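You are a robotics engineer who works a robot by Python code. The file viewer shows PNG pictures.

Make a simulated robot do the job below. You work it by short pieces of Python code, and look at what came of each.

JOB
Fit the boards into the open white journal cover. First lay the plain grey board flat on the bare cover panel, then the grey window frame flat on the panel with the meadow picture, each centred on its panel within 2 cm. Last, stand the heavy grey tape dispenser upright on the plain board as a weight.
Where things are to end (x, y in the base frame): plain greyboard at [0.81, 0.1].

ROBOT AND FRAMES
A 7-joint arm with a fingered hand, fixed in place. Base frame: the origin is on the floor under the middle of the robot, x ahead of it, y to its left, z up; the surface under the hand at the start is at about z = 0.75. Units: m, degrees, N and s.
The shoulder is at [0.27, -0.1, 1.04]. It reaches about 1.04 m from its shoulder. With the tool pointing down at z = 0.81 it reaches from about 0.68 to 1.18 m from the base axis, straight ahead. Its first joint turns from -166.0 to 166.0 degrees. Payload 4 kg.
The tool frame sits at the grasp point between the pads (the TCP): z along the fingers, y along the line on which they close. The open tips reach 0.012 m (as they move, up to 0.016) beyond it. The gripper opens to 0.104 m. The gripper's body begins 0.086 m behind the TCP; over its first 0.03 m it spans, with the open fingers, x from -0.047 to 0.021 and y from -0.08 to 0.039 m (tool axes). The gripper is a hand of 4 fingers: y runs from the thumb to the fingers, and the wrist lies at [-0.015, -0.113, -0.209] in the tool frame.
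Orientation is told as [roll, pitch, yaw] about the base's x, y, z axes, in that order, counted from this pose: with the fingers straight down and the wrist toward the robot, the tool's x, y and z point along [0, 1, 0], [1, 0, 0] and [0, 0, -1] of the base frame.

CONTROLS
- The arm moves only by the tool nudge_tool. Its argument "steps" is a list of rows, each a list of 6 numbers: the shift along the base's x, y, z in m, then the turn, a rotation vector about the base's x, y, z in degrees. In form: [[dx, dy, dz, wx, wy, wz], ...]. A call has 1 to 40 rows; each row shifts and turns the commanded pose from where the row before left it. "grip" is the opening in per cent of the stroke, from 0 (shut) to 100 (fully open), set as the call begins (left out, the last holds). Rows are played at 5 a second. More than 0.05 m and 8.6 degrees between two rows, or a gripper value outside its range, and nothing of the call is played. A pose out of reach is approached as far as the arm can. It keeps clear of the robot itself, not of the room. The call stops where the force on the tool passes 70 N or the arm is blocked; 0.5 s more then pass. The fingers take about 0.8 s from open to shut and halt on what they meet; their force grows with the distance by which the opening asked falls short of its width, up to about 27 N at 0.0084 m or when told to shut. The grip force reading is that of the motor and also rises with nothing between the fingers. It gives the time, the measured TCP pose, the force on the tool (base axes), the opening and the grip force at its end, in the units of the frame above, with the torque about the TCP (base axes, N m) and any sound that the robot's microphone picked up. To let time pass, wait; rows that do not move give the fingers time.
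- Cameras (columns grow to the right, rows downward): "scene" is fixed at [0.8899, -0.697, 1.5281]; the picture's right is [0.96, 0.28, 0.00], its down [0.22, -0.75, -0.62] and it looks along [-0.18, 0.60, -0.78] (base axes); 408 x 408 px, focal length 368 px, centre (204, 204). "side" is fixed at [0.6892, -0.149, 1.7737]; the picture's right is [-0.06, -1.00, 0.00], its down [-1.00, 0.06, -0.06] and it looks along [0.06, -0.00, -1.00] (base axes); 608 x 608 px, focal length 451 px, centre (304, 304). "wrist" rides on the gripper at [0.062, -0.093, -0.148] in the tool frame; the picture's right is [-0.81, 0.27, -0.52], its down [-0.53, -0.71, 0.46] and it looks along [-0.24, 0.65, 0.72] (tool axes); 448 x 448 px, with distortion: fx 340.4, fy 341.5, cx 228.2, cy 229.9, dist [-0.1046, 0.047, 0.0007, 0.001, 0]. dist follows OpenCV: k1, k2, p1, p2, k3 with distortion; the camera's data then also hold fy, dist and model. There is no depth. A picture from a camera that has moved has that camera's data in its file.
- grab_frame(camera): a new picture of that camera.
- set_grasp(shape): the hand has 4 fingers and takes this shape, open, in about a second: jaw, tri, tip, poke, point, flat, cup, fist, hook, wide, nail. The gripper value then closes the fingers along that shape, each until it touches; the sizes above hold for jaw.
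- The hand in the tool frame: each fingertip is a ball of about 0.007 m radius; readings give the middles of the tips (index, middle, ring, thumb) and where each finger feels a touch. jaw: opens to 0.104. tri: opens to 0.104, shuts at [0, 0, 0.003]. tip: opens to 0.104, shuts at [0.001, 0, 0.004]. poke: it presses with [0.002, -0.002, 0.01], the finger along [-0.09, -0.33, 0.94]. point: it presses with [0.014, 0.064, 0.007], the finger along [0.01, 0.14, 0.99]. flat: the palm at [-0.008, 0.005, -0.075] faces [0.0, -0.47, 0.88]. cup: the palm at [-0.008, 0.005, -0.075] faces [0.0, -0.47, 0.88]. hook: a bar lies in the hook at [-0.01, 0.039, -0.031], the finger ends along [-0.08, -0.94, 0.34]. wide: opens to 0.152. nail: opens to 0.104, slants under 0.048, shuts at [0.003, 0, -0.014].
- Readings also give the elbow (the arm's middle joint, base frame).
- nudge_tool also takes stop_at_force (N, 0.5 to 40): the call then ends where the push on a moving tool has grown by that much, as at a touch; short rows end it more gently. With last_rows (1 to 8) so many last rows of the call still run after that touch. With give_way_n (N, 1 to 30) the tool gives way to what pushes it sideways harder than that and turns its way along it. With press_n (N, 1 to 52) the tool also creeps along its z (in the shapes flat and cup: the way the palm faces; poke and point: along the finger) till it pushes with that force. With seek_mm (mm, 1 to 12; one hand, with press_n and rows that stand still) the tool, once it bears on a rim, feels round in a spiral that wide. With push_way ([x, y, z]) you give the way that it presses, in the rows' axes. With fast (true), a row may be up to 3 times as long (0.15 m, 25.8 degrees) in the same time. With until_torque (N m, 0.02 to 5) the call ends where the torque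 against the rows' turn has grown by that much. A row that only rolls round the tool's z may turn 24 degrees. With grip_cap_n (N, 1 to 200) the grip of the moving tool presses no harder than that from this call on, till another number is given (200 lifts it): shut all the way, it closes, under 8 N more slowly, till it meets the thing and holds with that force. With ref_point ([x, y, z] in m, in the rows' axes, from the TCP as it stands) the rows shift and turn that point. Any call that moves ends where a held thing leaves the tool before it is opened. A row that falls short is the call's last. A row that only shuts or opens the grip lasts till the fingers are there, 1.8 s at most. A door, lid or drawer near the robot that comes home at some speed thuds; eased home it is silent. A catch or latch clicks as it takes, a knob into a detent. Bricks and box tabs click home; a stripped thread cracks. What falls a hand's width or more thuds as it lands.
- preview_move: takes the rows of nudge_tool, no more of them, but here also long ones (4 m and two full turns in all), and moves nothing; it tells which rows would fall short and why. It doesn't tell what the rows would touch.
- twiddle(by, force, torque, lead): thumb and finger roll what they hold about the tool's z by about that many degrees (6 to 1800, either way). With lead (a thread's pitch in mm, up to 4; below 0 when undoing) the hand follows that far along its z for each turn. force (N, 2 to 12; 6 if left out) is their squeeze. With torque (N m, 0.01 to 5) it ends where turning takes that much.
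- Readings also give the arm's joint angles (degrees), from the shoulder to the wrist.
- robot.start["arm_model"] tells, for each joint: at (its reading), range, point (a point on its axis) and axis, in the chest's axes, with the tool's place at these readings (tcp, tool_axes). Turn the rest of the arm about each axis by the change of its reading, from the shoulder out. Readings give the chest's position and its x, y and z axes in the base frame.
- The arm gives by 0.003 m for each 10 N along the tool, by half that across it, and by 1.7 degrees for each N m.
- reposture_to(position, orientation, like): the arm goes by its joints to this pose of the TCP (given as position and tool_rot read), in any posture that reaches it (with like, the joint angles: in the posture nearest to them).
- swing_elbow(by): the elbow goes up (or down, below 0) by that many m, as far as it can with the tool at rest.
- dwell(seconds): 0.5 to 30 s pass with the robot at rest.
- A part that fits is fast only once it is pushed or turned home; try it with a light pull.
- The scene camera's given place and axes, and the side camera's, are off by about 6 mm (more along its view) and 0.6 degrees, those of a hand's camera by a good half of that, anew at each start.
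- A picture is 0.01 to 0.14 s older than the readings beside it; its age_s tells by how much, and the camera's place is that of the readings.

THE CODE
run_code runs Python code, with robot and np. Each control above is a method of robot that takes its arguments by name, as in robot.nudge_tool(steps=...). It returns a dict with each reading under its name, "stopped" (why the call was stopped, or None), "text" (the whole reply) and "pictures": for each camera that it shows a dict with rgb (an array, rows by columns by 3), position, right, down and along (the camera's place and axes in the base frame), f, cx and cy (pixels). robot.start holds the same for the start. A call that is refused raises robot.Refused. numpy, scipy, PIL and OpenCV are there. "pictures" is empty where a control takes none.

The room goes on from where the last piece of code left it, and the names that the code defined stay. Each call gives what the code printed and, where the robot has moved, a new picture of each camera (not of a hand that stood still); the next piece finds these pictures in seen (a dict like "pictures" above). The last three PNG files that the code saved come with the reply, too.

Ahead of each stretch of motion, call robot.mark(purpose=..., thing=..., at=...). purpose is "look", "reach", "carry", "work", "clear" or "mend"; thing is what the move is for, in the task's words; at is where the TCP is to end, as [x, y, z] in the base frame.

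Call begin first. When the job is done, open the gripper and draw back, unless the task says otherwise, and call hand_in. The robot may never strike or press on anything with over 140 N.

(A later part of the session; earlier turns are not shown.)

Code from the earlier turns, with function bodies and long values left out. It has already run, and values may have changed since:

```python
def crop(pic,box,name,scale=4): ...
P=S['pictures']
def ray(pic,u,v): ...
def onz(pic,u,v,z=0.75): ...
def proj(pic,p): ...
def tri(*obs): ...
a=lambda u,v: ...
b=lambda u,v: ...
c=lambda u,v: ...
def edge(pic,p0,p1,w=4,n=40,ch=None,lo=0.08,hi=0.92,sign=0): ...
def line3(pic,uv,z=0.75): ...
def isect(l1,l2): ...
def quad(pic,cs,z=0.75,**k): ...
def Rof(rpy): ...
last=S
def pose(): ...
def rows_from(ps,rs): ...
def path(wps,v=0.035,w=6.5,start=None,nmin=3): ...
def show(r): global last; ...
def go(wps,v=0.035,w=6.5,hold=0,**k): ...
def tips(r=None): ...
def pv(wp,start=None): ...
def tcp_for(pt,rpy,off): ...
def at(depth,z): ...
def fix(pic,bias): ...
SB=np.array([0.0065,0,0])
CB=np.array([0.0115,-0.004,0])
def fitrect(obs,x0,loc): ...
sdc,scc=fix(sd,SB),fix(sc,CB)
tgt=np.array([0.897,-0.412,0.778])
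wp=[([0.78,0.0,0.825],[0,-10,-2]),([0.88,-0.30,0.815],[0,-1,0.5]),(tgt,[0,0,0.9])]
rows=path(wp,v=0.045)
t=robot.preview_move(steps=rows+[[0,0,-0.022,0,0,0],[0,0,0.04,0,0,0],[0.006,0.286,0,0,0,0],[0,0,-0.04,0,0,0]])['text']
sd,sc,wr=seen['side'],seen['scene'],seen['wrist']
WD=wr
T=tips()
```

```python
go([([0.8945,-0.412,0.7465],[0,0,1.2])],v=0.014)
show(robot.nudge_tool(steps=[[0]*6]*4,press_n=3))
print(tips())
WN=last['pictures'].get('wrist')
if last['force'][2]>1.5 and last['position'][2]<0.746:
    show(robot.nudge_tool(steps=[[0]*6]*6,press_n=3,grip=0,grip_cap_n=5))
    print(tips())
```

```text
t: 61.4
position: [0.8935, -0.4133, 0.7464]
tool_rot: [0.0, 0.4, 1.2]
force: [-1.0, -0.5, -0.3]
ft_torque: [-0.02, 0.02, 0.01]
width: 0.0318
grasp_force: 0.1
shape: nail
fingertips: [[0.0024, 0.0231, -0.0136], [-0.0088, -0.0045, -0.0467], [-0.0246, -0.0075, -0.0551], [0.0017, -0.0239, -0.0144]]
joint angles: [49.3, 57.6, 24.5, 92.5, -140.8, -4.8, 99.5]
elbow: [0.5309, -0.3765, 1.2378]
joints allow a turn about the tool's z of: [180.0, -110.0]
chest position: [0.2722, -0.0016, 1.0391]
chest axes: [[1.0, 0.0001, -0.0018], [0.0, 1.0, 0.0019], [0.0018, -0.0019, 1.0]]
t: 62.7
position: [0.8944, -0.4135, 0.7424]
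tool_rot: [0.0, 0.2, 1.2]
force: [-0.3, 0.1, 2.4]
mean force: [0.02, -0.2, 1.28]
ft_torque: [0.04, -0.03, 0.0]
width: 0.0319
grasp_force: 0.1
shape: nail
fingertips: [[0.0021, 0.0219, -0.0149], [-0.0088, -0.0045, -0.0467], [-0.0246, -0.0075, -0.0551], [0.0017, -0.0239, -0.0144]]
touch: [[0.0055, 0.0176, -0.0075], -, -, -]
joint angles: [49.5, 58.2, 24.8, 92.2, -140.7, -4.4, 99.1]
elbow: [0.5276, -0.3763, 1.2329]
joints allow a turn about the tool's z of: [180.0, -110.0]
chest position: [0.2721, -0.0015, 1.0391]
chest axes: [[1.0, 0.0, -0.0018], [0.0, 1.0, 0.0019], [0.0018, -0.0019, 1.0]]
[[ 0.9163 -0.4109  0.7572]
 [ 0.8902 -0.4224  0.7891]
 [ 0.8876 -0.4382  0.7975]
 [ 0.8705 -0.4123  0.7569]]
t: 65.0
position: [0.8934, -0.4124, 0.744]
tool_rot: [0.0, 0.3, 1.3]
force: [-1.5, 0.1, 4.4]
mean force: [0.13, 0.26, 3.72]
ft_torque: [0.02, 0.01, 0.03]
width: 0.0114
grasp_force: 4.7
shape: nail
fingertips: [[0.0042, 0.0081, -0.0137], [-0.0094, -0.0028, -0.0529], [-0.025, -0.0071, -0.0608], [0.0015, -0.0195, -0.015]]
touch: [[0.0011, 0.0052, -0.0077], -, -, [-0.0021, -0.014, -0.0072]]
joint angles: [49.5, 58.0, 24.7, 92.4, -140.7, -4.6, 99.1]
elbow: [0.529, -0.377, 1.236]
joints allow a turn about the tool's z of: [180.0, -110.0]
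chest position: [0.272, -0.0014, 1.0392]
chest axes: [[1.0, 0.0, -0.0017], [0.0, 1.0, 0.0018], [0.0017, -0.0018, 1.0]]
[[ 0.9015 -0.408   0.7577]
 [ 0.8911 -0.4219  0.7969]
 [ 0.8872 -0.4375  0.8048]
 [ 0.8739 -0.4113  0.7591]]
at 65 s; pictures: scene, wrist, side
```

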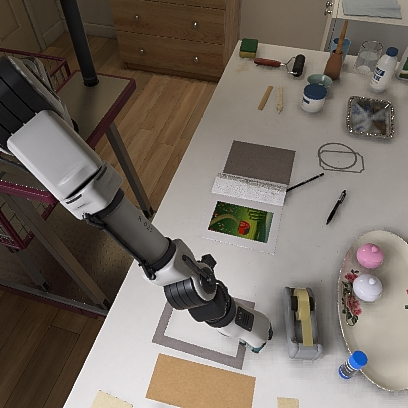

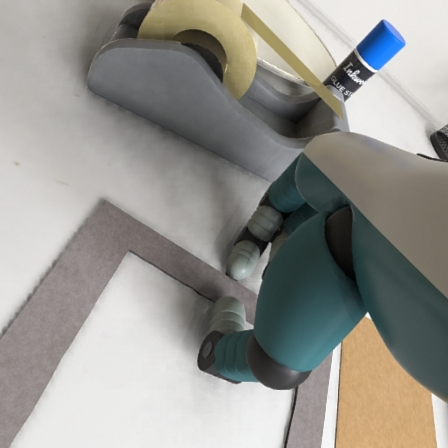

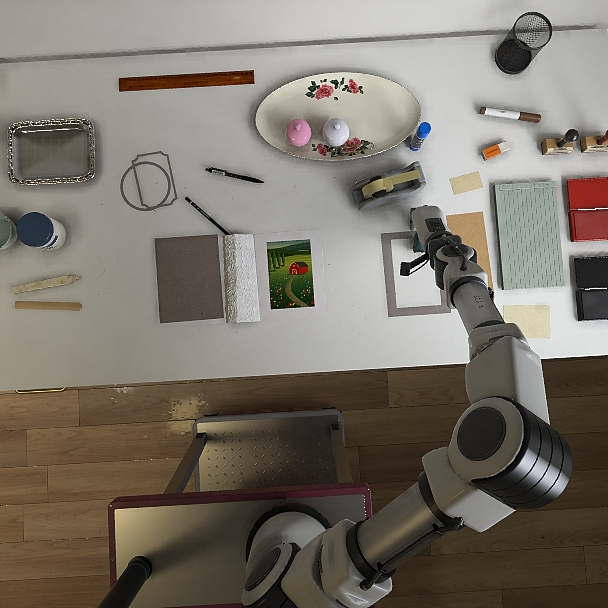

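```python
robot.mark(purpose='carry',thing='grey window frame',at=[0.894,-0.412,0.775])
show(robot.nudge_tool(steps=[[0,0,0.004,0,0,0],[0,0,0.007,0,0,0],[0,0,0.008,0,0,0],[0,0,0.008,0,0,0],[0,0,0.005,0,0,0]]))
print(tips())
sd=robot.grab_frame(camera='side')['pictures']['side'];sc=robot.grab_frame(camera='scene')['pictures']['scene']
crop(sc,(135,265,295,395),'b.png',7)
```

```text
t: 66.4
position: [0.893, -0.4126, 0.774]
tool_rot: [0.0, 0.3, 1.3]
force: [-1.1, -0.3, -1.3]
ft_torque: [-0.02, -0.03, 0.02]
width: 0.0113
grasp_force: 4.9
shape: nail
fingertips: [[0.0039, 0.0074, -0.0133], [-0.0092, -0.0026, -0.0566], [-0.0258, -0.0053, -0.0642], [0.0035, -0.0194, -0.0139]]
touch: [[-0.0007, 0.0023, -0.008], -, -, [-0.0016, -0.0138, -0.0068]]
joint angles: [47.8, 54.0, 22.2, 93.3, -138.7, -7.4, 99.9]
elbow: [0.5237, -0.3611, 1.2577]
joints allow a turn about the tool's z of: [190.0, -120.0]
chest position: [0.2722, -0.0015, 1.0391]
chest axes: [[1.0, 0.0, -0.0018], [0.0, 1.0, 0.0018], [0.0018, -0.0018, 1.0]]
[[ 0.9004 -0.4085  0.7873]
 [ 0.8909 -0.4218  0.8306]
 [ 0.8886 -0.4385  0.8382]
 [ 0.8736 -0.4095  0.788 ]]
at 66 s; pictures: scene, wrist, side, b.png
```

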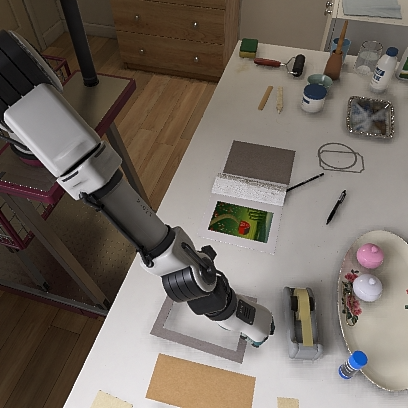

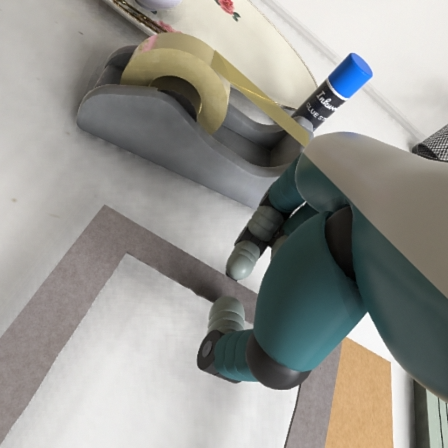

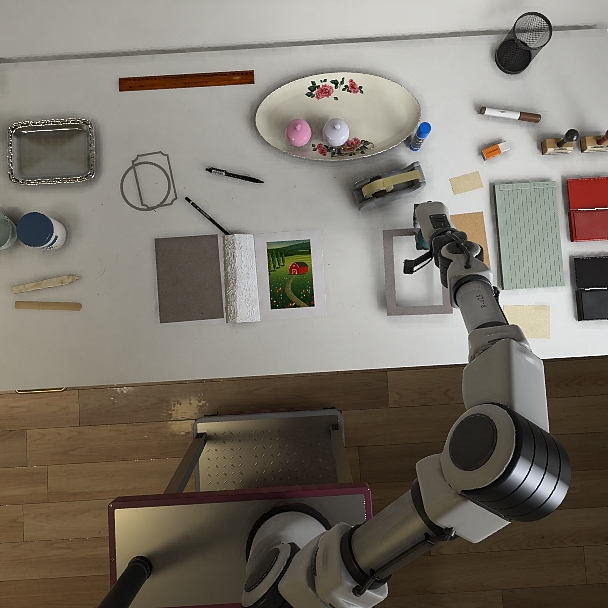

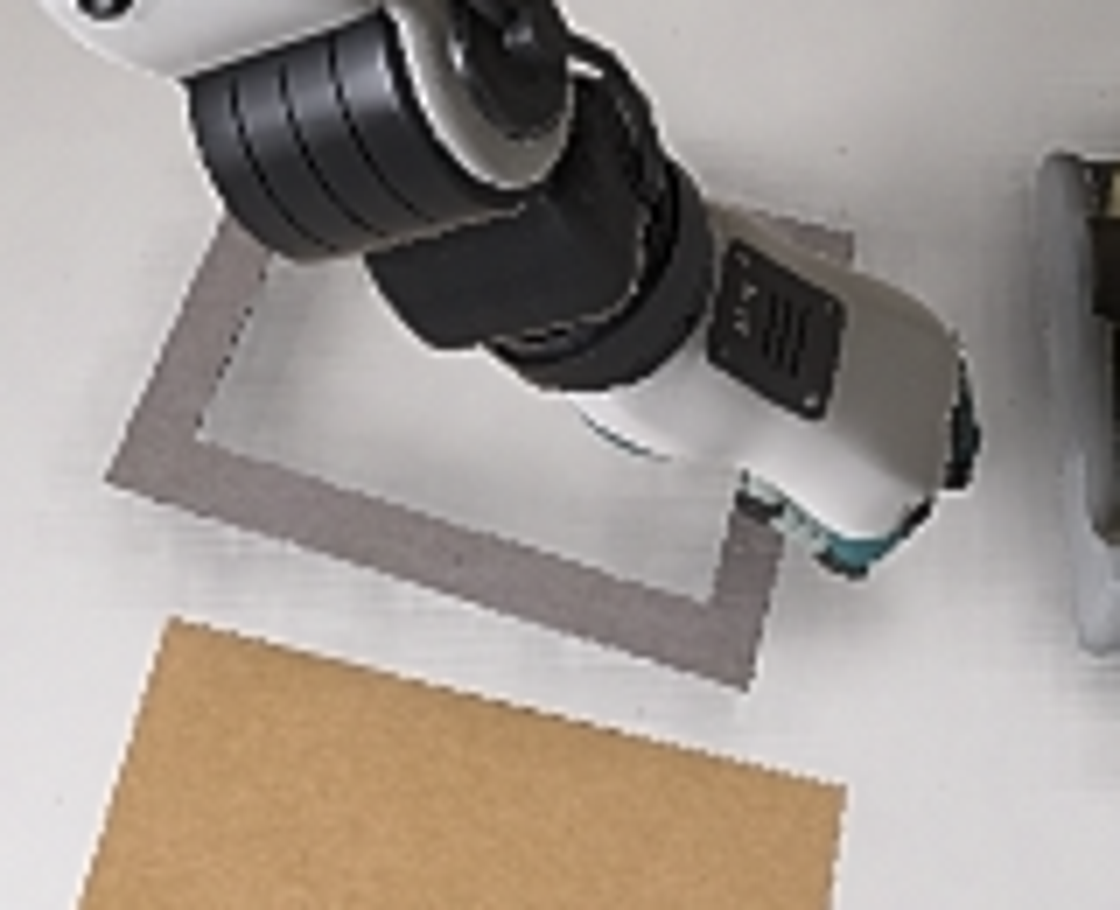

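```python
sd,sc,wr=seen['side'],seen['scene'],seen['wrist']
crop(sd,(370,215,470,330),'a.png',9)
# local camera offsets at the frame's place: before the pinch the frame was at (0.9106-0.006,-0.4115) in both fixed cameras
SB2=np.array([0.0075,-0.001,0]); CB2=np.array([0.0065,-0.001,0])
sdc,scc=fix(sd,SB2),fix(sc,CB2)
FLn,FWn=0.1925,0.1445
locF=np.array([[FLn/2,FWn/2,0],[FLn/2,-FWn/2,0],[-FLn/2,-FWn/2,0],[-FLn/2,FWn/2,0]])
obs=[(sdc,[(383.5,229.7),None,(452.8,313.3),(387.3,315.8)]),(scc,[(135+854/7,265+233/7),(135+749/7,265+692/7),(135+104/7,265+478/7),None]),(wr,[(104.5,205),None,None,None])]
x,f=fitrect(obs,[0.8,-0.41,0.78,0,0,0],locF); C=Rof(x[3:]).apply(locF)+x[:3]
print(x,f,C,sep='\n')
print('far',line3(wr,edge(wr,(106,205),(225,274),w=3),0.781),'left',line3(wr,edge(wr,(103,206),(2,333),w=3),0.781))
```

```text
[ 0.8019 -0.4071  0.7798 -2.5019  0.801  -1.1622]
[-0.0023  0.0009  0.0006 -0.0002 -0.0009  0.      0.0011 -0.0004 -0.0002
  0.0003 -0.0014  0.0005  0.0018  0.0001]
[[ 0.8996 -0.3369  0.7753]
 [ 0.8967 -0.4812  0.7816]
 [ 0.7043 -0.4773  0.7843]
 [ 0.7071 -0.333   0.778 ]]
far (array([ 0.8969, -0.3697]), array([ 0.0526, -0.9986]), np.float64(4.908504401673278e-05)) left (array([ 0.8557, -0.3359]), array([-1.    ,  0.0008]), np.float64(3.6541768619298546e-05))
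at 66 s; pictures: a.png
```

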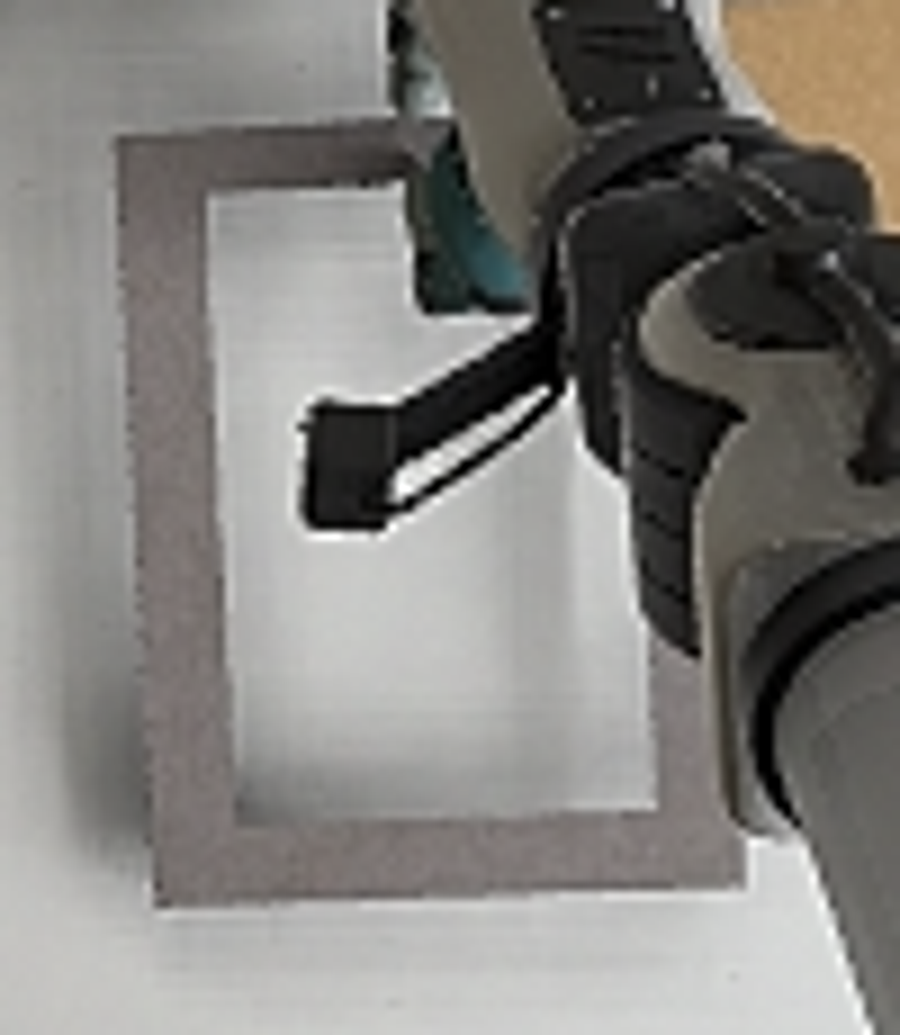

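```python
wp=[([0.895,-0.33,0.779],[0.5,0.3,1.7]),([0.902,-0.18,0.775],[1.6,0.2,2.6]),([0.9066,-0.1295,0.759],[2,0,2.9])]
robot.mark(purpose='carry',thing='grey window frame',at=[0.907,-0.13,0.747])
go(wp,v=0.025)
print(tips())
```

```text
t: 69.7
position: [0.907, -0.1288, 0.7604]
tool_rot: [2.0, 0.0, 3.1]
force: [-0.1, 0.0, -0.3]
ft_torque: [0.0, -0.01, 0.0]
width: 0.011
grasp_force: 5.0
shape: nail
fingertips: [[0.0039, 0.0074, -0.0133], [-0.0092, -0.0026, -0.0566], [-0.0258, -0.0053, -0.0642], [0.0019, -0.0182, -0.0152]]
touch: [[-0.0007, 0.003, -0.0087], -, -, [-0.0021, -0.0142, -0.0071]]
joint angles: [35.2, 55.5, 38.9, 109.0, -132.3, 21.1, 105.8]
elbow: [0.5839, -0.2921, 1.2531]
joints allow a turn about the tool's z of: [200.0, -330.0]
chest position: [0.2723, -0.001, 1.0391]
chest axes: [[1.0, 0.0, -0.0019], [0.0, 1.0, 0.0013], [0.0019, -0.0013, 1.0]]
[[ 0.9142 -0.125   0.7738]
 [ 0.905  -0.1401  0.8166]
 [ 0.9032 -0.1571  0.8237]
 [ 0.8888 -0.1284  0.7757]]
at 70 s; pictures: scene, wrist, side
```

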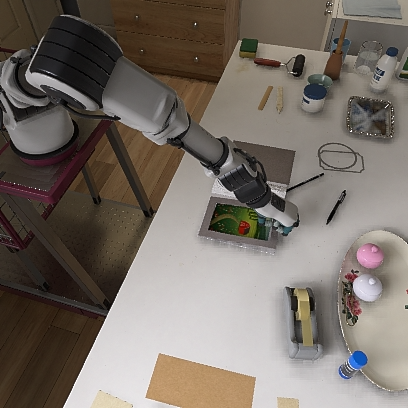

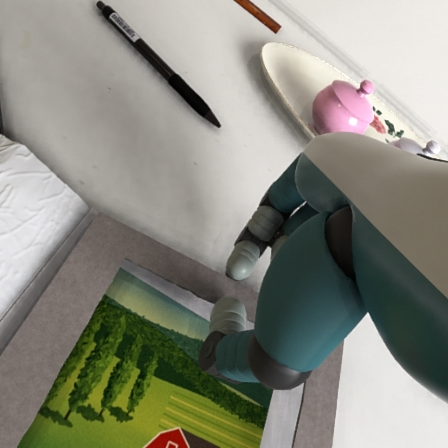

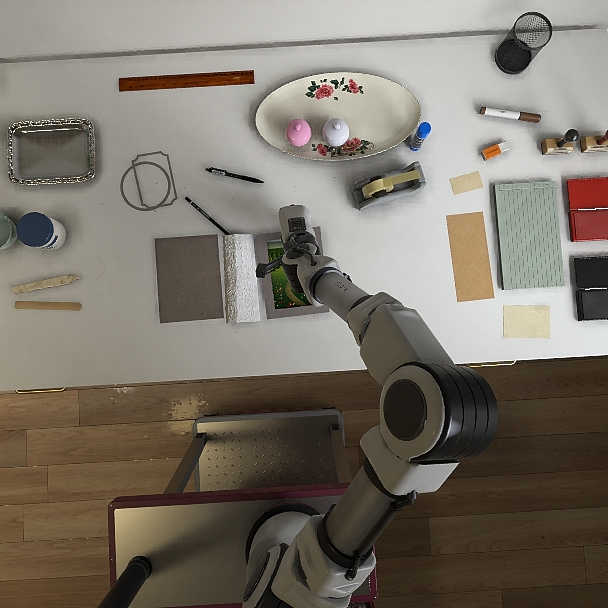

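```python
sd,sc,wr=seen['side'],seen['scene'],seen['wrist']
crop(sd,(235,215,345,330),'a.png',9)
crop(sc,(185,175,305,265),'b.png',9)
zf=0.766
for nm,p0,p1 in [('left',(254,235),(258,258)),('left2',(262,285),(266.5,318)),('near',(267.5,319),(329,311.5)),('far',(254,233.5),(280,231)),('right',(321,228),(323,250))]:
    l=line3(sd,edge(sd,p0,p1,w=2),zf); print(nm,l,(np.degrees(np.arctan2(l[1][1],l[1][0]))+45)%90-45)
print([onz(sd,u,v,zf) for u,v in [(253.5,233.7),(320.7,226.8),(267,319)]])
```

```text
left (array([ 0.8911, -0.0486]), array([-0.9961, -0.0887]), np.float64(0.0002446090260395268)) 5.0875503339882755
left2 (array([ 0.7627, -0.0638]), array([-0.9884, -0.1517]), np.float64(0.0011756359430649187)) 8.723986765027433
near (array([ 0.7263, -0.1379]), array([-0.0595,  0.9982]), np.float64(0.00021927843777101857)) 3.408519553576099
far (array([ 0.9178, -0.081 ]), array([-0.0128, -0.9999]), np.float64(0.0005017887324100658)) -0.7350579758606699
right (array([ 0.8966, -0.2005]), array([-0.9993, -0.0387]), np.float64(0.00032058010381895647)) 2.218755976880061
[array([ 0.9176, -0.0478,  0.766 ]), array([ 0.9247, -0.2005,  0.766 ]), array([ 0.7232, -0.0681,  0.766 ])]
at 70 s; pictures: a.png, b.png
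```

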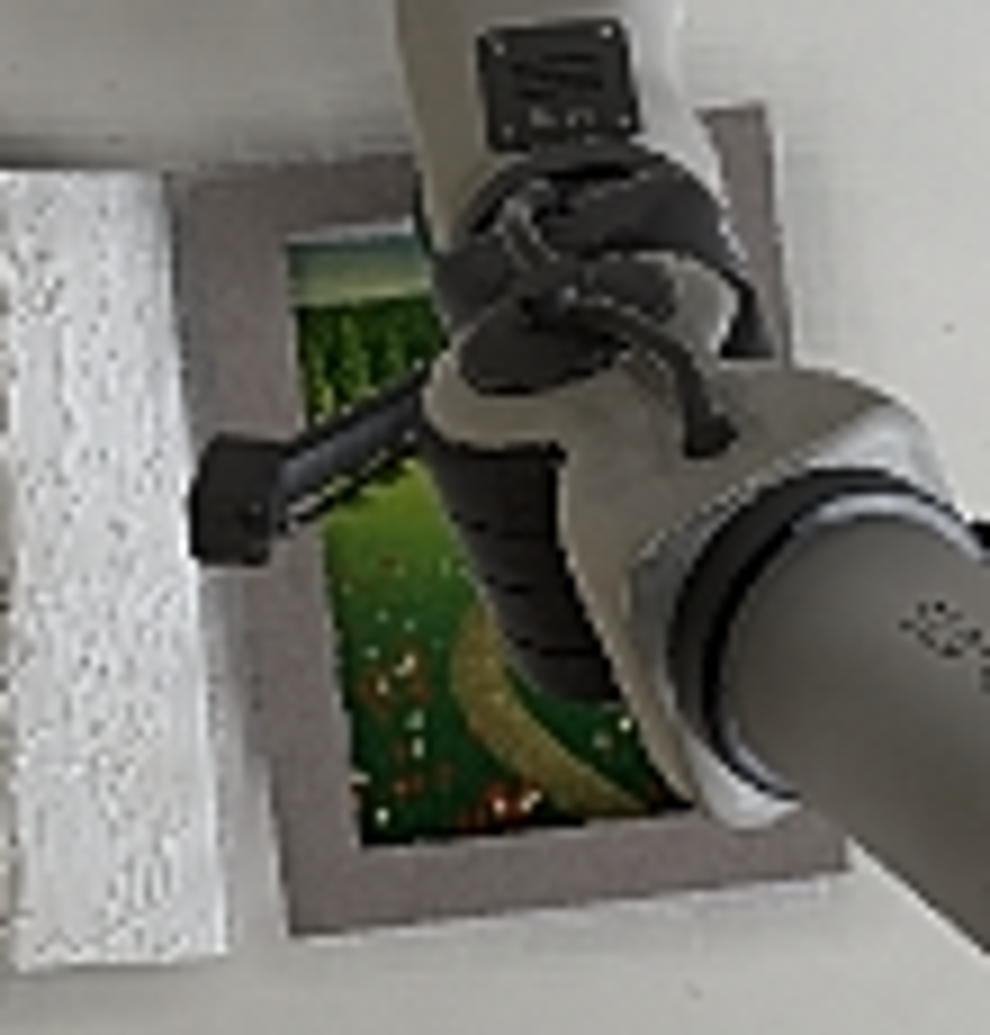

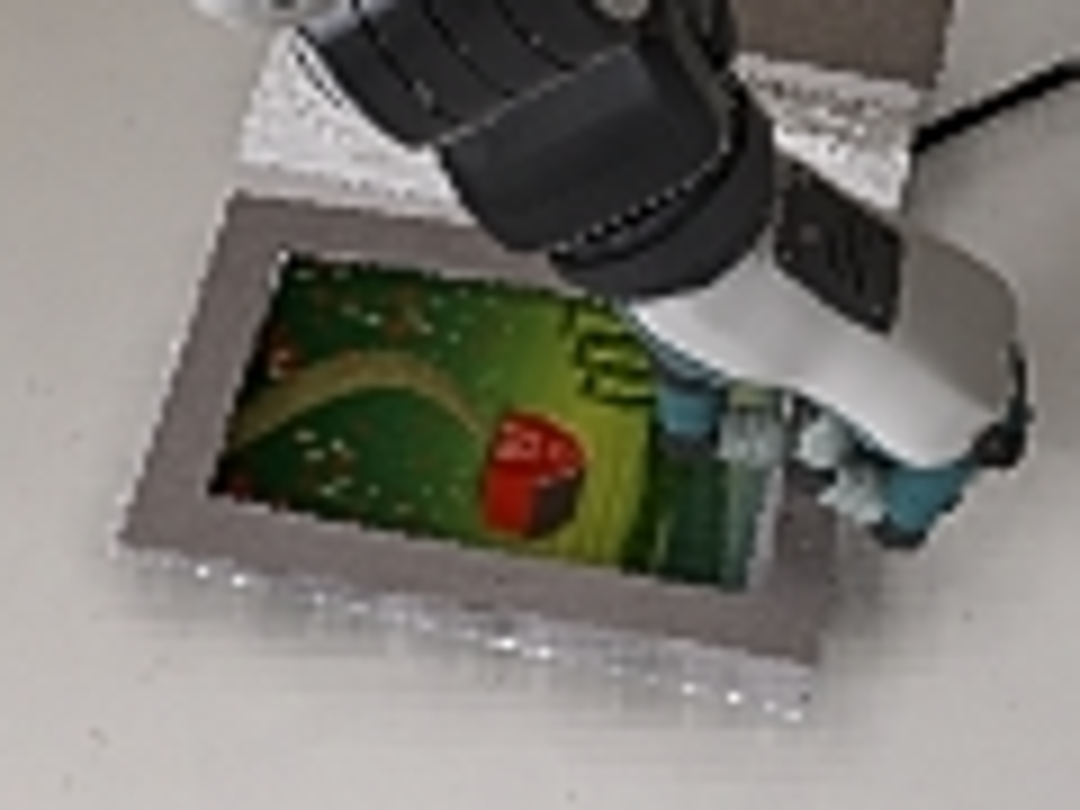

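```python
scc=fix(sc,np.array([0.0019,-0.0016,0]))  # scene brought to the side camera's reading at the picture
obs=[(sd,[(255.9,234.3),(319.8,226.6),(329.4,311.7),(267.6,319.1)]),(scc,[None,(185+817/9,175+666/9),(185+118/9,175+542/9),(185+232/9,175+191/9)])]
x,f=fitrect(obs,[0.82,-0.13,0.766,0,0,3],locF); C=Rof(x[3:]).apply(locF)+x[:3]
print(x,f,C,sep='\n')
print('pic centre (side reading)',[0.8226,-0.1262],'yaw .6')
```

```text
[ 0.8235 -0.132   0.7614 -5.5493 -2.7045  3.3291]
[ 0.0023  0.0018  0.0001  0.0003  0.0009  0.0002 -0.0024 -0.0001  0.0016
 -0.001   0.0006  0.0011  0.0002 -0.0005]
[[ 0.9156 -0.0546  0.7589]
 [ 0.9233 -0.1982  0.7729]
 [ 0.7314 -0.2094  0.7638]
 [ 0.7237 -0.0658  0.7499]]
pic centre (side reading) [0.8226, -0.1262] yaw .6
at 70 s; pictures: none, as the robot has not moved
```

```python
wp=[([0.9065,-0.1292,0.760],[4.5,0.8,0.3]),([0.9062,-0.1295,0.7535],[4,0.5,0.0]),([0.906,-0.1295,0.7468],[2.5,0,0.0])]
go(wp,v=0.004,w=1.5)
print(tips())
sd=robot.grab_frame(camera='side')['pictures']['side'];sc=robot.grab_frame(camera='scene')['pictures']['scene']
crop(sd,(235,215,345,330),'a.png',9)
crop(sc,(185,175,305,265),'b.png',9)
```

```text
t: 71.7
position: [0.9062, -0.1297, 0.7452]
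tool_rot: [2.6, 0.3, -0.1]
force: [0.0, -0.9, 1.9]
ft_torque: [0.02, 0.02, 0.01]
width: 0.011
grasp_force: 5.1
shape: nail
fingertips: [[0.0039, 0.0074, -0.0133], [-0.0092, -0.0026, -0.0566], [-0.0258, -0.0053, -0.0642], [0.0013, -0.0195, -0.0148]]
touch: [[-0.0006, 0.0034, -0.0085], -, -, [-0.0023, -0.0128, -0.0069]]
joint angles: [35.7, 57.7, 39.9, 109.0, -132.5, 24.5, 107.9]
elbow: [0.591, -0.2971, 1.2395]
joints allow a turn about the tool's z of: [200.0, -340.0]
chest position: [0.2723, -0.001, 1.0391]
chest axes: [[1.0, 0.0, -0.0019], [0.0, 1.0, 0.0013], [0.0019, -0.0013, 1.0]]
[[ 0.9137 -0.1264  0.7586]
 [ 0.9039 -0.1415  0.8013]
 [ 0.9012 -0.1584  0.8082]
 [ 0.8868 -0.129   0.7601]]
at 72 s; pictures: scene, wrist, side, a.png, b.png
```

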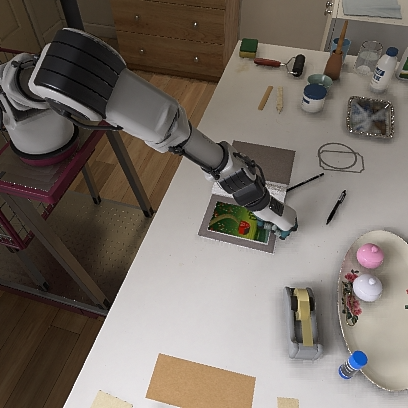

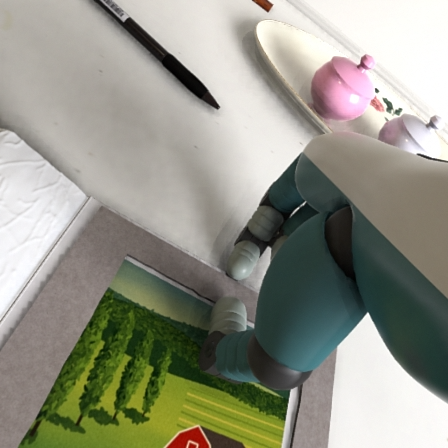

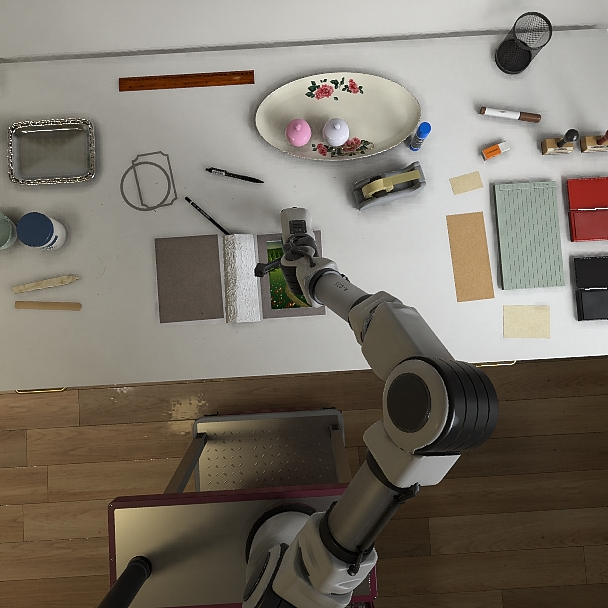

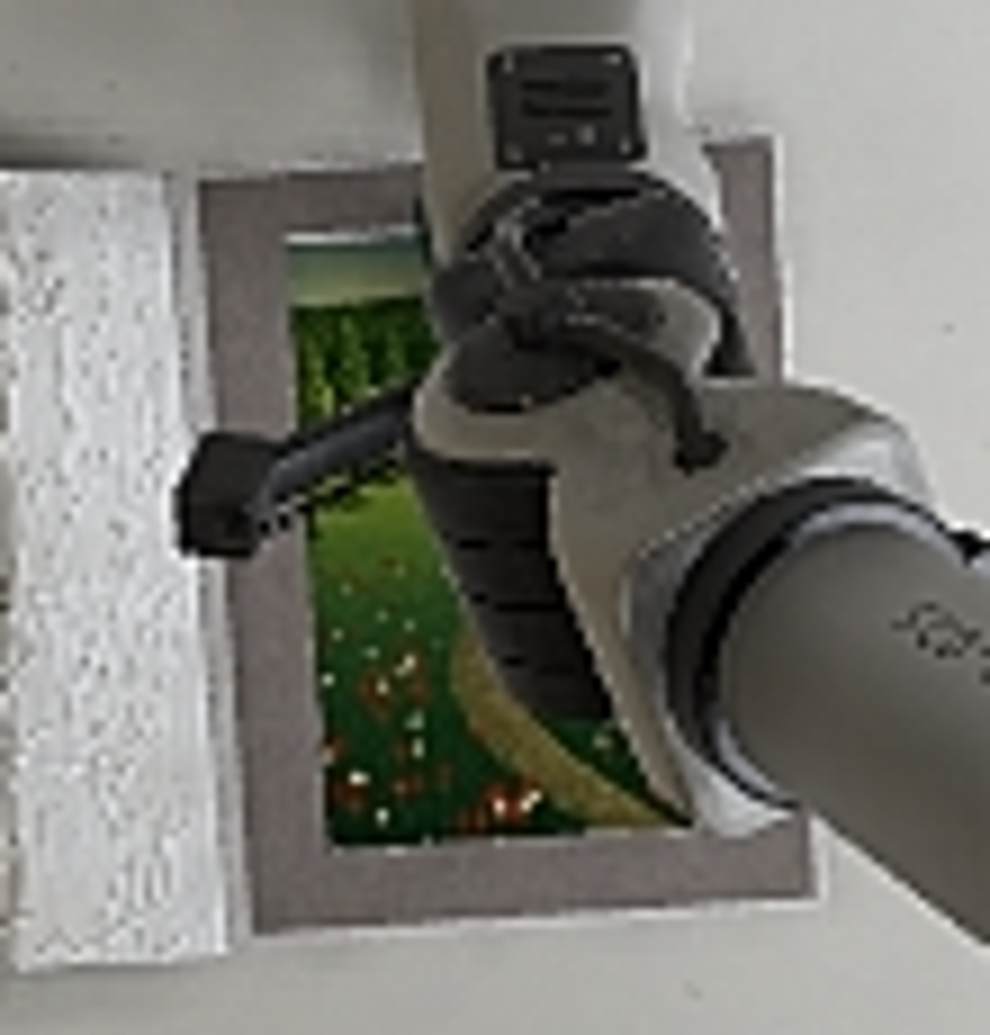

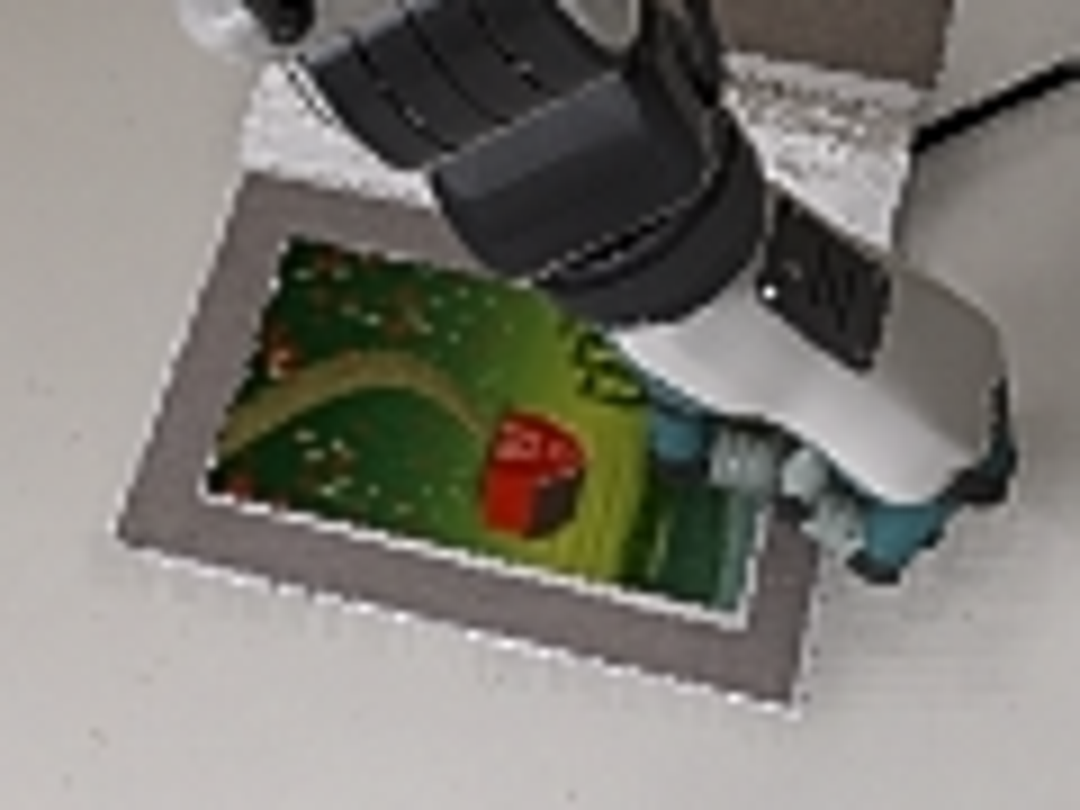

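```python
robot.mark(purpose='clear',thing='grey window frame',at=[0.915,-0.15,0.83])
rows=[[0]*6,[0,0,0.001,0,0,0]]+path([([0.9055,-0.1297,0.765],[2,0,0]),([0.912,-0.145,0.83],[0,0,3])],v=0.02,start=(pose()[0]+[0,0,0.001],pose()[1]))
show(robot.nudge_tool(steps=rows,grip=42))
d=lambda u,v:(WD,50+u/4,20+v/4)
s7=lambda u,v:(P['side'],345+u/12,150+v/12)
c10=lambda u,v:(P['scene'],265+u/10,270+v/10)
print('near bottom edge',line3(WD,edge(WD,d(110,482)[1:],d(790,775)[1:],w=3),0.75), onz(*d(88,462)))
print('side near bottom',onz(*s7(175,728)),onz(*s7(600,605)),onz(*s7(880,510)))
print('scene near bottom',onz(*c10(180,230)),onz(*c10(215,600)),onz(*c10(245,860)))
print('tape start far',tri(d(634,155),s7(450,347),c10(440,310)),'near',tri(d(613,218),s7(462,440),c10(350,310)))
print('tape end',tri(s7(878,236),c10(480,760)),tri(s7(908,330),c10(382,760)))
print('cutter tops',tri(s7(875,140),c10(560,760)),tri(s7(945,385),c10(305,760)))
```

```text
t: 75.5
position: [0.9118, -0.1455, 0.8307]
tool_rot: [-0.3, -0.3, 2.8]
force: [-0.5, 0.9, 0.2]
ft_torque: [0.0, 0.01, -0.02]
width: 0.044
grasp_force: 0.0
shape: nail
fingertips: [[0.0011, 0.0295, -0.0143], [-0.0095, -0.0036, -0.0479], [-0.0252, -0.007, -0.0545], [0.0012, -0.0301, -0.0145]]
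joint angles: [31.5, 44.4, 32.6, 109.2, -118.1, 13.6, 97.4]
elbow: [0.5535, -0.2464, 1.3171]
joints allow a turn about the tool's z of: [200.0, -330.0]
chest position: [0.2724, -0.0013, 1.0397]
chest axes: [[1.0, 0.0, -0.0019], [0.0, 1.0, 0.0012], [0.0019, -0.0012, 1.0]]
near bottom edge (array([ 0.9688, -0.3497]), array([ 0.2422, -0.9702]), np.float64(0.00010123495053995405)) [ 0.9551 -0.2866  0.75  ]
side near bottom [ 0.9609 -0.293   0.75  ] [ 0.9801 -0.3762  0.75  ] [ 0.9956 -0.4314  0.75  ]
scene near bottom [ 0.9597 -0.2975  0.75  ] [ 0.9797 -0.3795  0.75  ] [ 0.9933 -0.4309  0.75  ]
tape start far (array([ 1.0074, -0.3348,  0.8208]), [0.0033, 0.0023, 0.0016]) near (array([ 0.991 , -0.3377,  0.8185]), [0.0028, 0.0013, 0.0027])
tape end (array([ 1.0276, -0.4191,  0.8076]), [0.0014, 0.0014]) (array([ 1.0101, -0.4237,  0.8062]), [0.0017, 0.0017])
cutter tops (array([ 1.0415, -0.4177,  0.8158]), [0.0023, 0.0023]) (array([ 0.9968, -0.4288,  0.8102]), [0.0031, 0.0031])
at 75 s; pictures: scene, wrist, side
```

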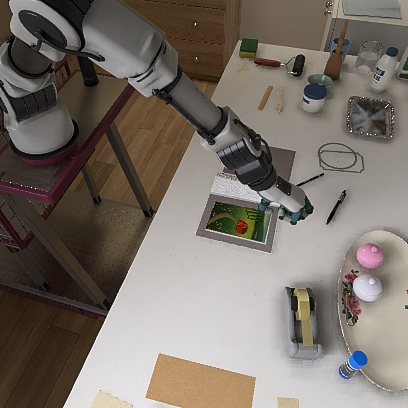

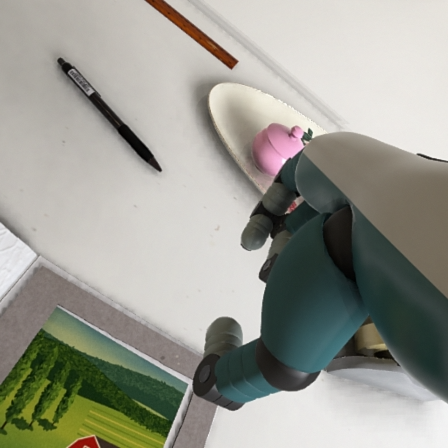

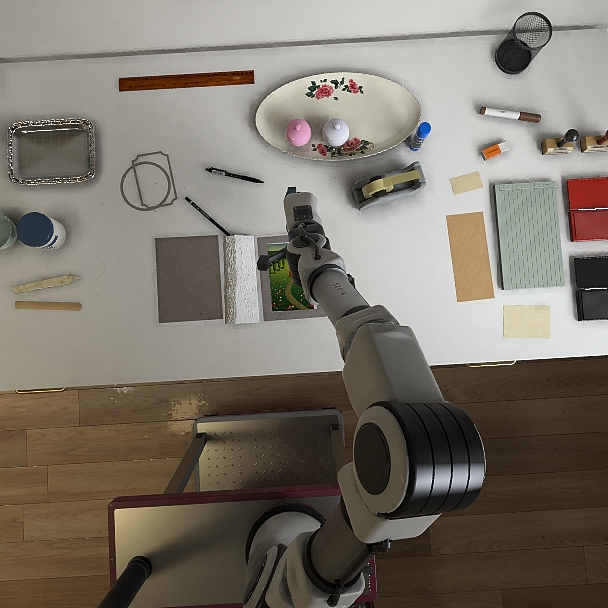

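```python
sd,sc,wr=seen['side'],seen['scene'],seen['wrist']
crop(sd,(140,215,345,335),'a.png',6)
crop(sc,(185,135,305,265),'b.png',8)
sdc=fix(sd,SB)
print('board');quad(sdc,[(155,239),(217.5,234.8),(224,318),(160.3,323.2)],0.755,w=2)
print('pic left edge',line3(sdc,edge(sd,(268.5,275),(271.5,309),w=2),0.752),'near',line3(sdc,edge(sd,(272,311),(312,309),w=2),0.752))
print('frame near',line3(sdc,edge(sd,(264,320),(315,317),w=2),0.753))
# dispenser near wall plane from the wrist view
o=np.array([0.9688,-0.3497,0.75]); u=np.array([0.2422,-0.9702,0]); nrm=np.array([0.9702,0.2422,0])
for q in [(88,440),(105,380),(150,345),(300,340),(400,348),(450,375),(520,450),(600,530),(700,598),(780,648),(860,655)]:
    oo,dd=ray(*d(*q)); X=oo+dd*((o-oo)@nrm)/(dd@nrm); print(q,round((X-o)@u,4),round(X[2]-0.75,4))
for nm,q in dict(tapestart=[0.999,-0.336,0.82],tapeend=[1.019,-0.4214,0.807],cutfar=[1.0415,-0.4177,0.8158],cutnear=[0.9968,-0.4288,0.81],front=[0.9956,-0.4314,0.75]).items():
    X=np.array(q)-[0.007,-0.001,0]; print(nm,(X-o)@u,(X-o)@nrm)
# plate rim near the dispenser
for q in [(340,160),(360,158),(380,154),(395,148)]: print(onz(P['side'],*q,0.77)-SB)
```

```text
board
 corners [[0.9161, 0.1784], [0.9152, 0.0342], [0.7229, 0.0318], [0.7217, 0.1769]] 
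  centre [0.819  0.1053] angles [np.float64(-0.37), np.float64(0.72), np.float64(0.46), np.float64(0.44)] sides [0.1442, 0.1924, 0.1451, 0.1944] res [0.0003, 0.0003, 0.0003, 0.0003]
pic left edge (array([ 0.7782, -0.079 ]), array([-0.9994, -0.0339]), np.float64(0.00022663303022367665)) near (array([ 0.7334, -0.1208]), array([-0.011 , -0.9999]), np.float64(0.0004370581906859015))
frame near (array([ 0.7132, -0.118 ]), array([ 0.0133, -0.9999]), np.float64(0.0003237861602546988))
(88, 440) -0.0651 0.0067
(105, 380) -0.065 0.02
(150, 345) -0.0604 0.0302
(300, 340) -0.0417 0.0432
(400, 348) -0.029 0.0499
(450, 375) -0.0212 0.0497
(520, 450) -0.0071 0.0431
(600, 530) 0.0102 0.0359
(700, 598) 0.0307 0.0323
(780, 648) 0.048 0.0301
(860, 655) 0.0599 0.0368
tapestart -0.008642899999999992 0.026068979999999995
tapeend 0.07905617999999999 0.02478910000000002
cutfar 0.08091594000000005 0.047514740000000194
cutnear 0.08085882 0.0014583800000000154
front 0.0830907 -0.0003355799999999621
[ 1.0685 -0.2533  0.77  ]
[ 1.0705 -0.2991  0.77  ]
[ 1.0772 -0.3452  0.77  ]
[ 1.0892 -0.3803  0.77  ]
at 75 s; pictures: a.png, b.png
```

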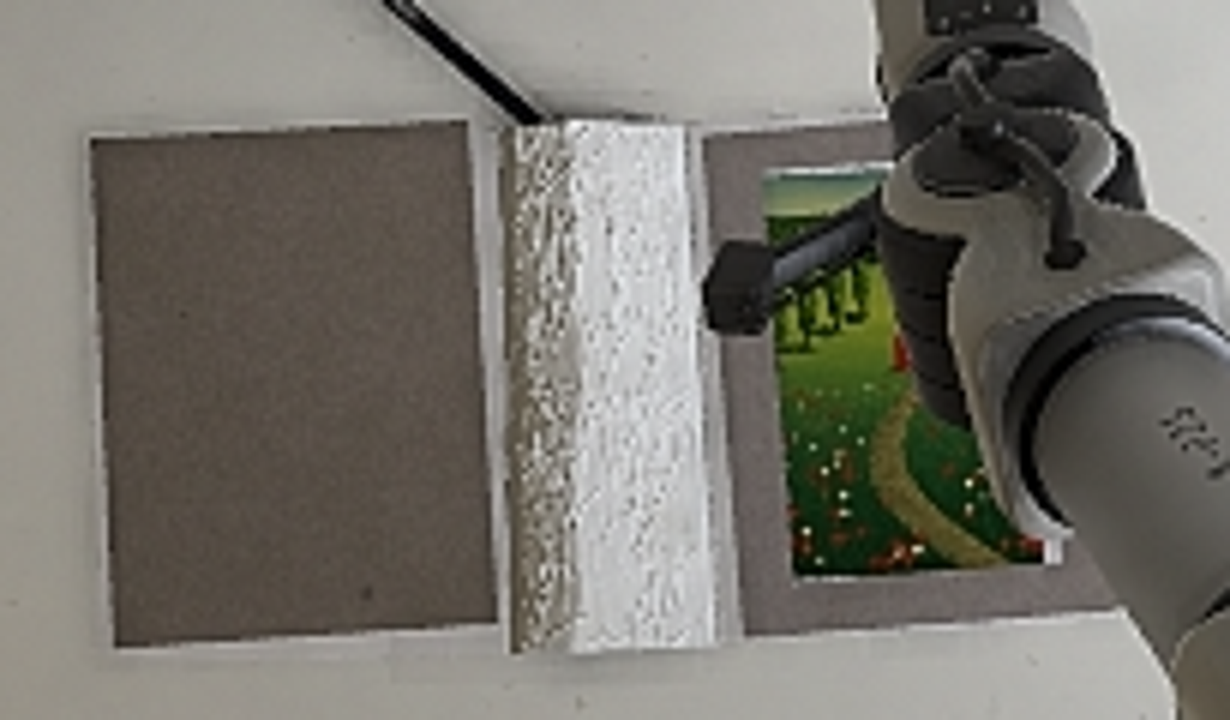

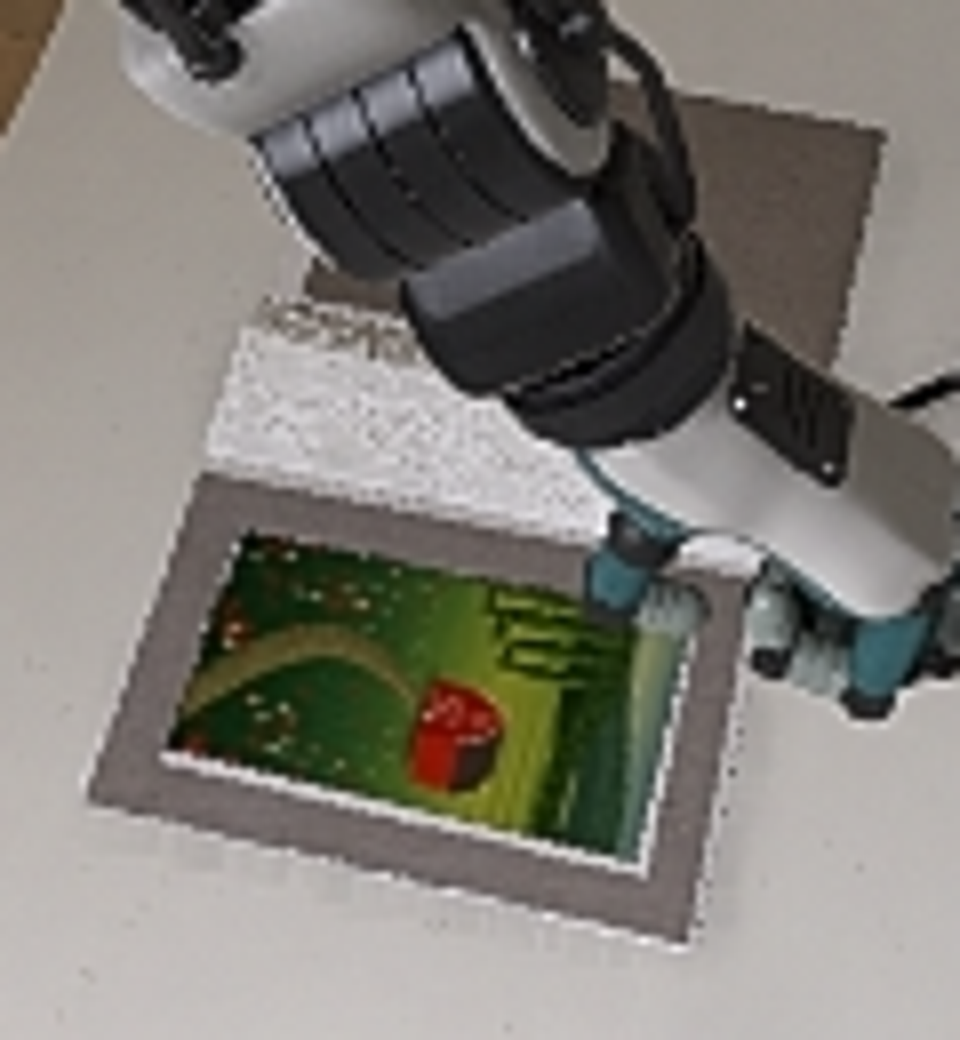

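```python
g=np.array([0.9925,-0.3477,0.7755]); rg=[0,0,14]
wp=[([0.955,-0.235,0.865],[0,0,9]),([0.990,-0.338,0.852],[0,0,14]),(g+[0,0,0.035],rg),(g,rg)]
rows=path(wp,v=0.03)
for yw in (60,90):
    print(yw,robot.preview_move(steps=rows+rows_from([g,g+[0,0,0.05],[0.90,-0.12,0.83],[0.819,0.10,0.82],[0.819,0.10,0.78],[0.819,0.1,0.90]],[rg,rg,[0,0,(14+yw)/2],[0,0,yw],[0,0,yw],[0,0,yw]]))['text'].split('\n')[0])
robot.mark(purpose='reach',thing='tape dispenser',at=g.round(3).tolist())
show(robot.set_grasp(shape='jaw'))
go(wp,v=0.03,grip=82,grip_cap_n=200)
print(tips())
```

```text
60 every row is in reach
90 every row is in reach
t: 76.4
position: [0.9121, -0.1456, 0.8302]
tool_rot: [-0.3, -0.3, 2.8]
force: [-0.1, -0.7, 0.2]
ft_torque: [-0.03, 0.05, 0.0]
width: 0.0948
grasp_force: 0.0
shape: jaw
fingertips: [[0.0067, 0.0571, 0.0026], [-0.0108, 0.0529, 0.004], [-0.0273, 0.0503, 0.0018], [0.0009, -0.0574, 0.0014]]
joint angles: [31.5, 44.5, 32.6, 109.1, -118.1, 13.6, 97.4]
elbow: [0.5552, -0.252, 1.3195]
chest position: [0.2725, -0.0013, 1.0397]
chest axes: [[1.0, 0.0, -0.0019], [0.0, 1.0, 0.0012], [0.0019, -0.0012, 1.0]]
t: 79.9
position: [0.9936, -0.3475, 0.7753]
tool_rot: [0.2, -0.2, 13.8]
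force: [0.3, -0.3, -0.5]
ft_torque: [0.01, -0.01, -0.01]
width: 0.086
grasp_force: 0.0
shape: jaw
fingertips: [[0.006, 0.0504, 0.0045], [-0.011, 0.0491, 0.0042], [-0.0263, 0.0517, 0.0], [0.0004, -0.0515, 0.0028]]
joint angles: [24.2, 59.1, -1.7, 75.8, -119.2, -27.5, 90.4]
elbow: [0.6193, -0.2572, 1.2254]
joints allow a turn about the tool's z of: [60.0, -60.0]
chest position: [0.2726, -0.0016, 1.0397]
chest axes: [[1.0, 0.0, -0.002], [0.0, 1.0, 0.0015], [0.002, -0.0015, 1.0]]
[[ 1.0411 -0.3296  0.771 ]
 [ 1.0439 -0.3465  0.7712]
 [ 1.0501 -0.3607  0.7754]
 [ 0.9435 -0.3594  0.7723]]
at 80 s; pictures: scene, wrist, side
```

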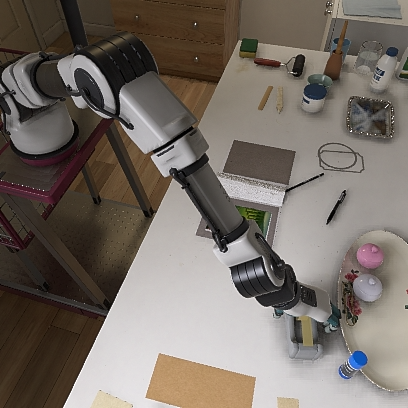

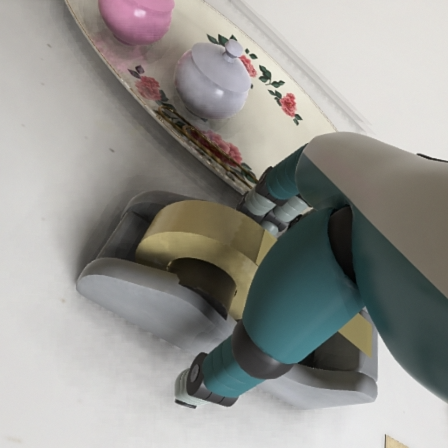

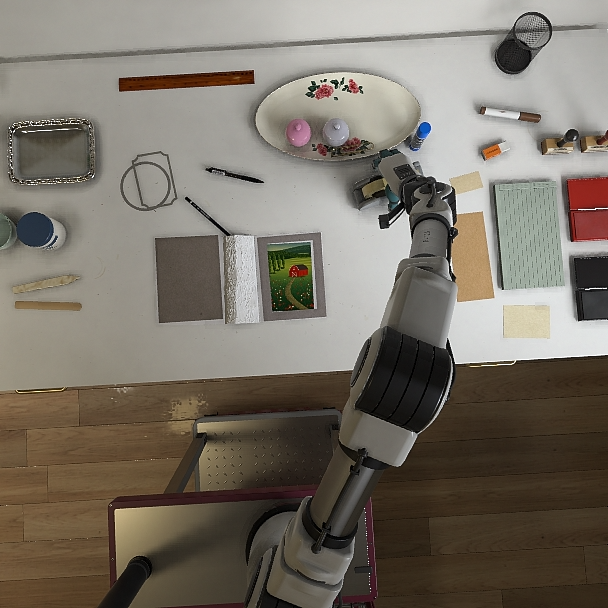

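```python
show(robot.nudge_tool(steps=[[0]*6],grip=0))
print(tips())
if 0.04<last['width']<0.07 and last['grasp_force']>15:
    robot.mark(purpose='carry',thing='tape dispenser',at=[0.819,0.10,0.781])
    show(robot.nudge_tool(steps=[[0,0,0.003,0,0,0],[0,0,0.006,0,0,0],[-0.001,0,0.008,0,0,0],[-0.002,0,0.008,0,0,0],[-0.001,0,0.005,0,0,0]]))
    print(tips())
```

```text
t: 82.0
position: [0.9939, -0.3472, 0.7753]
tool_rot: [0.3, -0.2, 14.0]
force: [1.7, 0.1, 0.1]
mean force: [0.54, 0.38, 0.03]
ft_torque: [-0.01, 0.03, 0.11]
width: 0.0468
grasp_force: 27.1
shape: jaw
fingertips: [[0.0058, 0.0313, 0.0039], [-0.0114, 0.0304, 0.0046], [-0.0289, 0.0314, 0.0004], [-0.0001, -0.0352, 0.0025]]
touch: [[0.0057, 0.0271, 0.0043], [-0.0107, 0.0263, 0.0039], [-0.028, 0.0272, -0.0002], [-0.0006, -0.0322, 0.003]]
joint angles: [24.1, 59.1, -1.8, 75.7, -119.3, -27.7, 90.5]
elbow: [0.6203, -0.2566, 1.2223]
joints allow a turn about the tool's z of: [60.0, -60.0]
chest position: [0.2727, -0.0016, 1.0397]
chest axes: [[1.0, 0.0, -0.0021], [0.0, 1.0, 0.0015], [0.0021, -0.0015, 1.0]]
[[ 1.0229 -0.334   0.7715]
 [ 1.0262 -0.3509  0.7707]
 [ 1.0314 -0.3676  0.7749]
 [ 0.9598 -0.3558  0.7727]]
t: 83.5
position: [0.9898, -0.3474, 0.8051]
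tool_rot: [0.4, -0.2, 14.0]
force: [0.7, 0.6, -6.4]
ft_torque: [0.05, 0.02, -0.01]
width: 0.0449
grasp_force: 27.1
shape: jaw
fingertips: [[0.0058, 0.0313, 0.0039], [-0.0114, 0.0304, 0.0046], [-0.0288, 0.0316, -0.0002], [0.0013, -0.0356, 0.003]]
touch: [[0.0066, 0.027, 0.0043], [-0.0109, 0.0271, 0.0051], [-0.0276, 0.0253, 0.0002], [0.0006, -0.0307, 0.0033]]
joint angles: [23.9, 55.9, -2.4, 77.2, -121.3, -28.9, 93.1]
elbow: [0.6124, -0.2526, 1.2431]
joints allow a turn about the tool's z of: [60.0, -60.0]
chest position: [0.2728, -0.0017, 1.0396]
chest axes: [[1.0, 0.0, -0.0022], [0.0, 1.0, 0.0017], [0.0022, -0.0017, 1.0]]
[[ 1.0188 -0.3342  0.8013]
 [ 1.0221 -0.3511  0.8005]
 [ 1.0274 -0.3677  0.8052]
 [ 0.9549 -0.3547  0.802 ]]
at 84 s; pictures: scene, wrist, side
```

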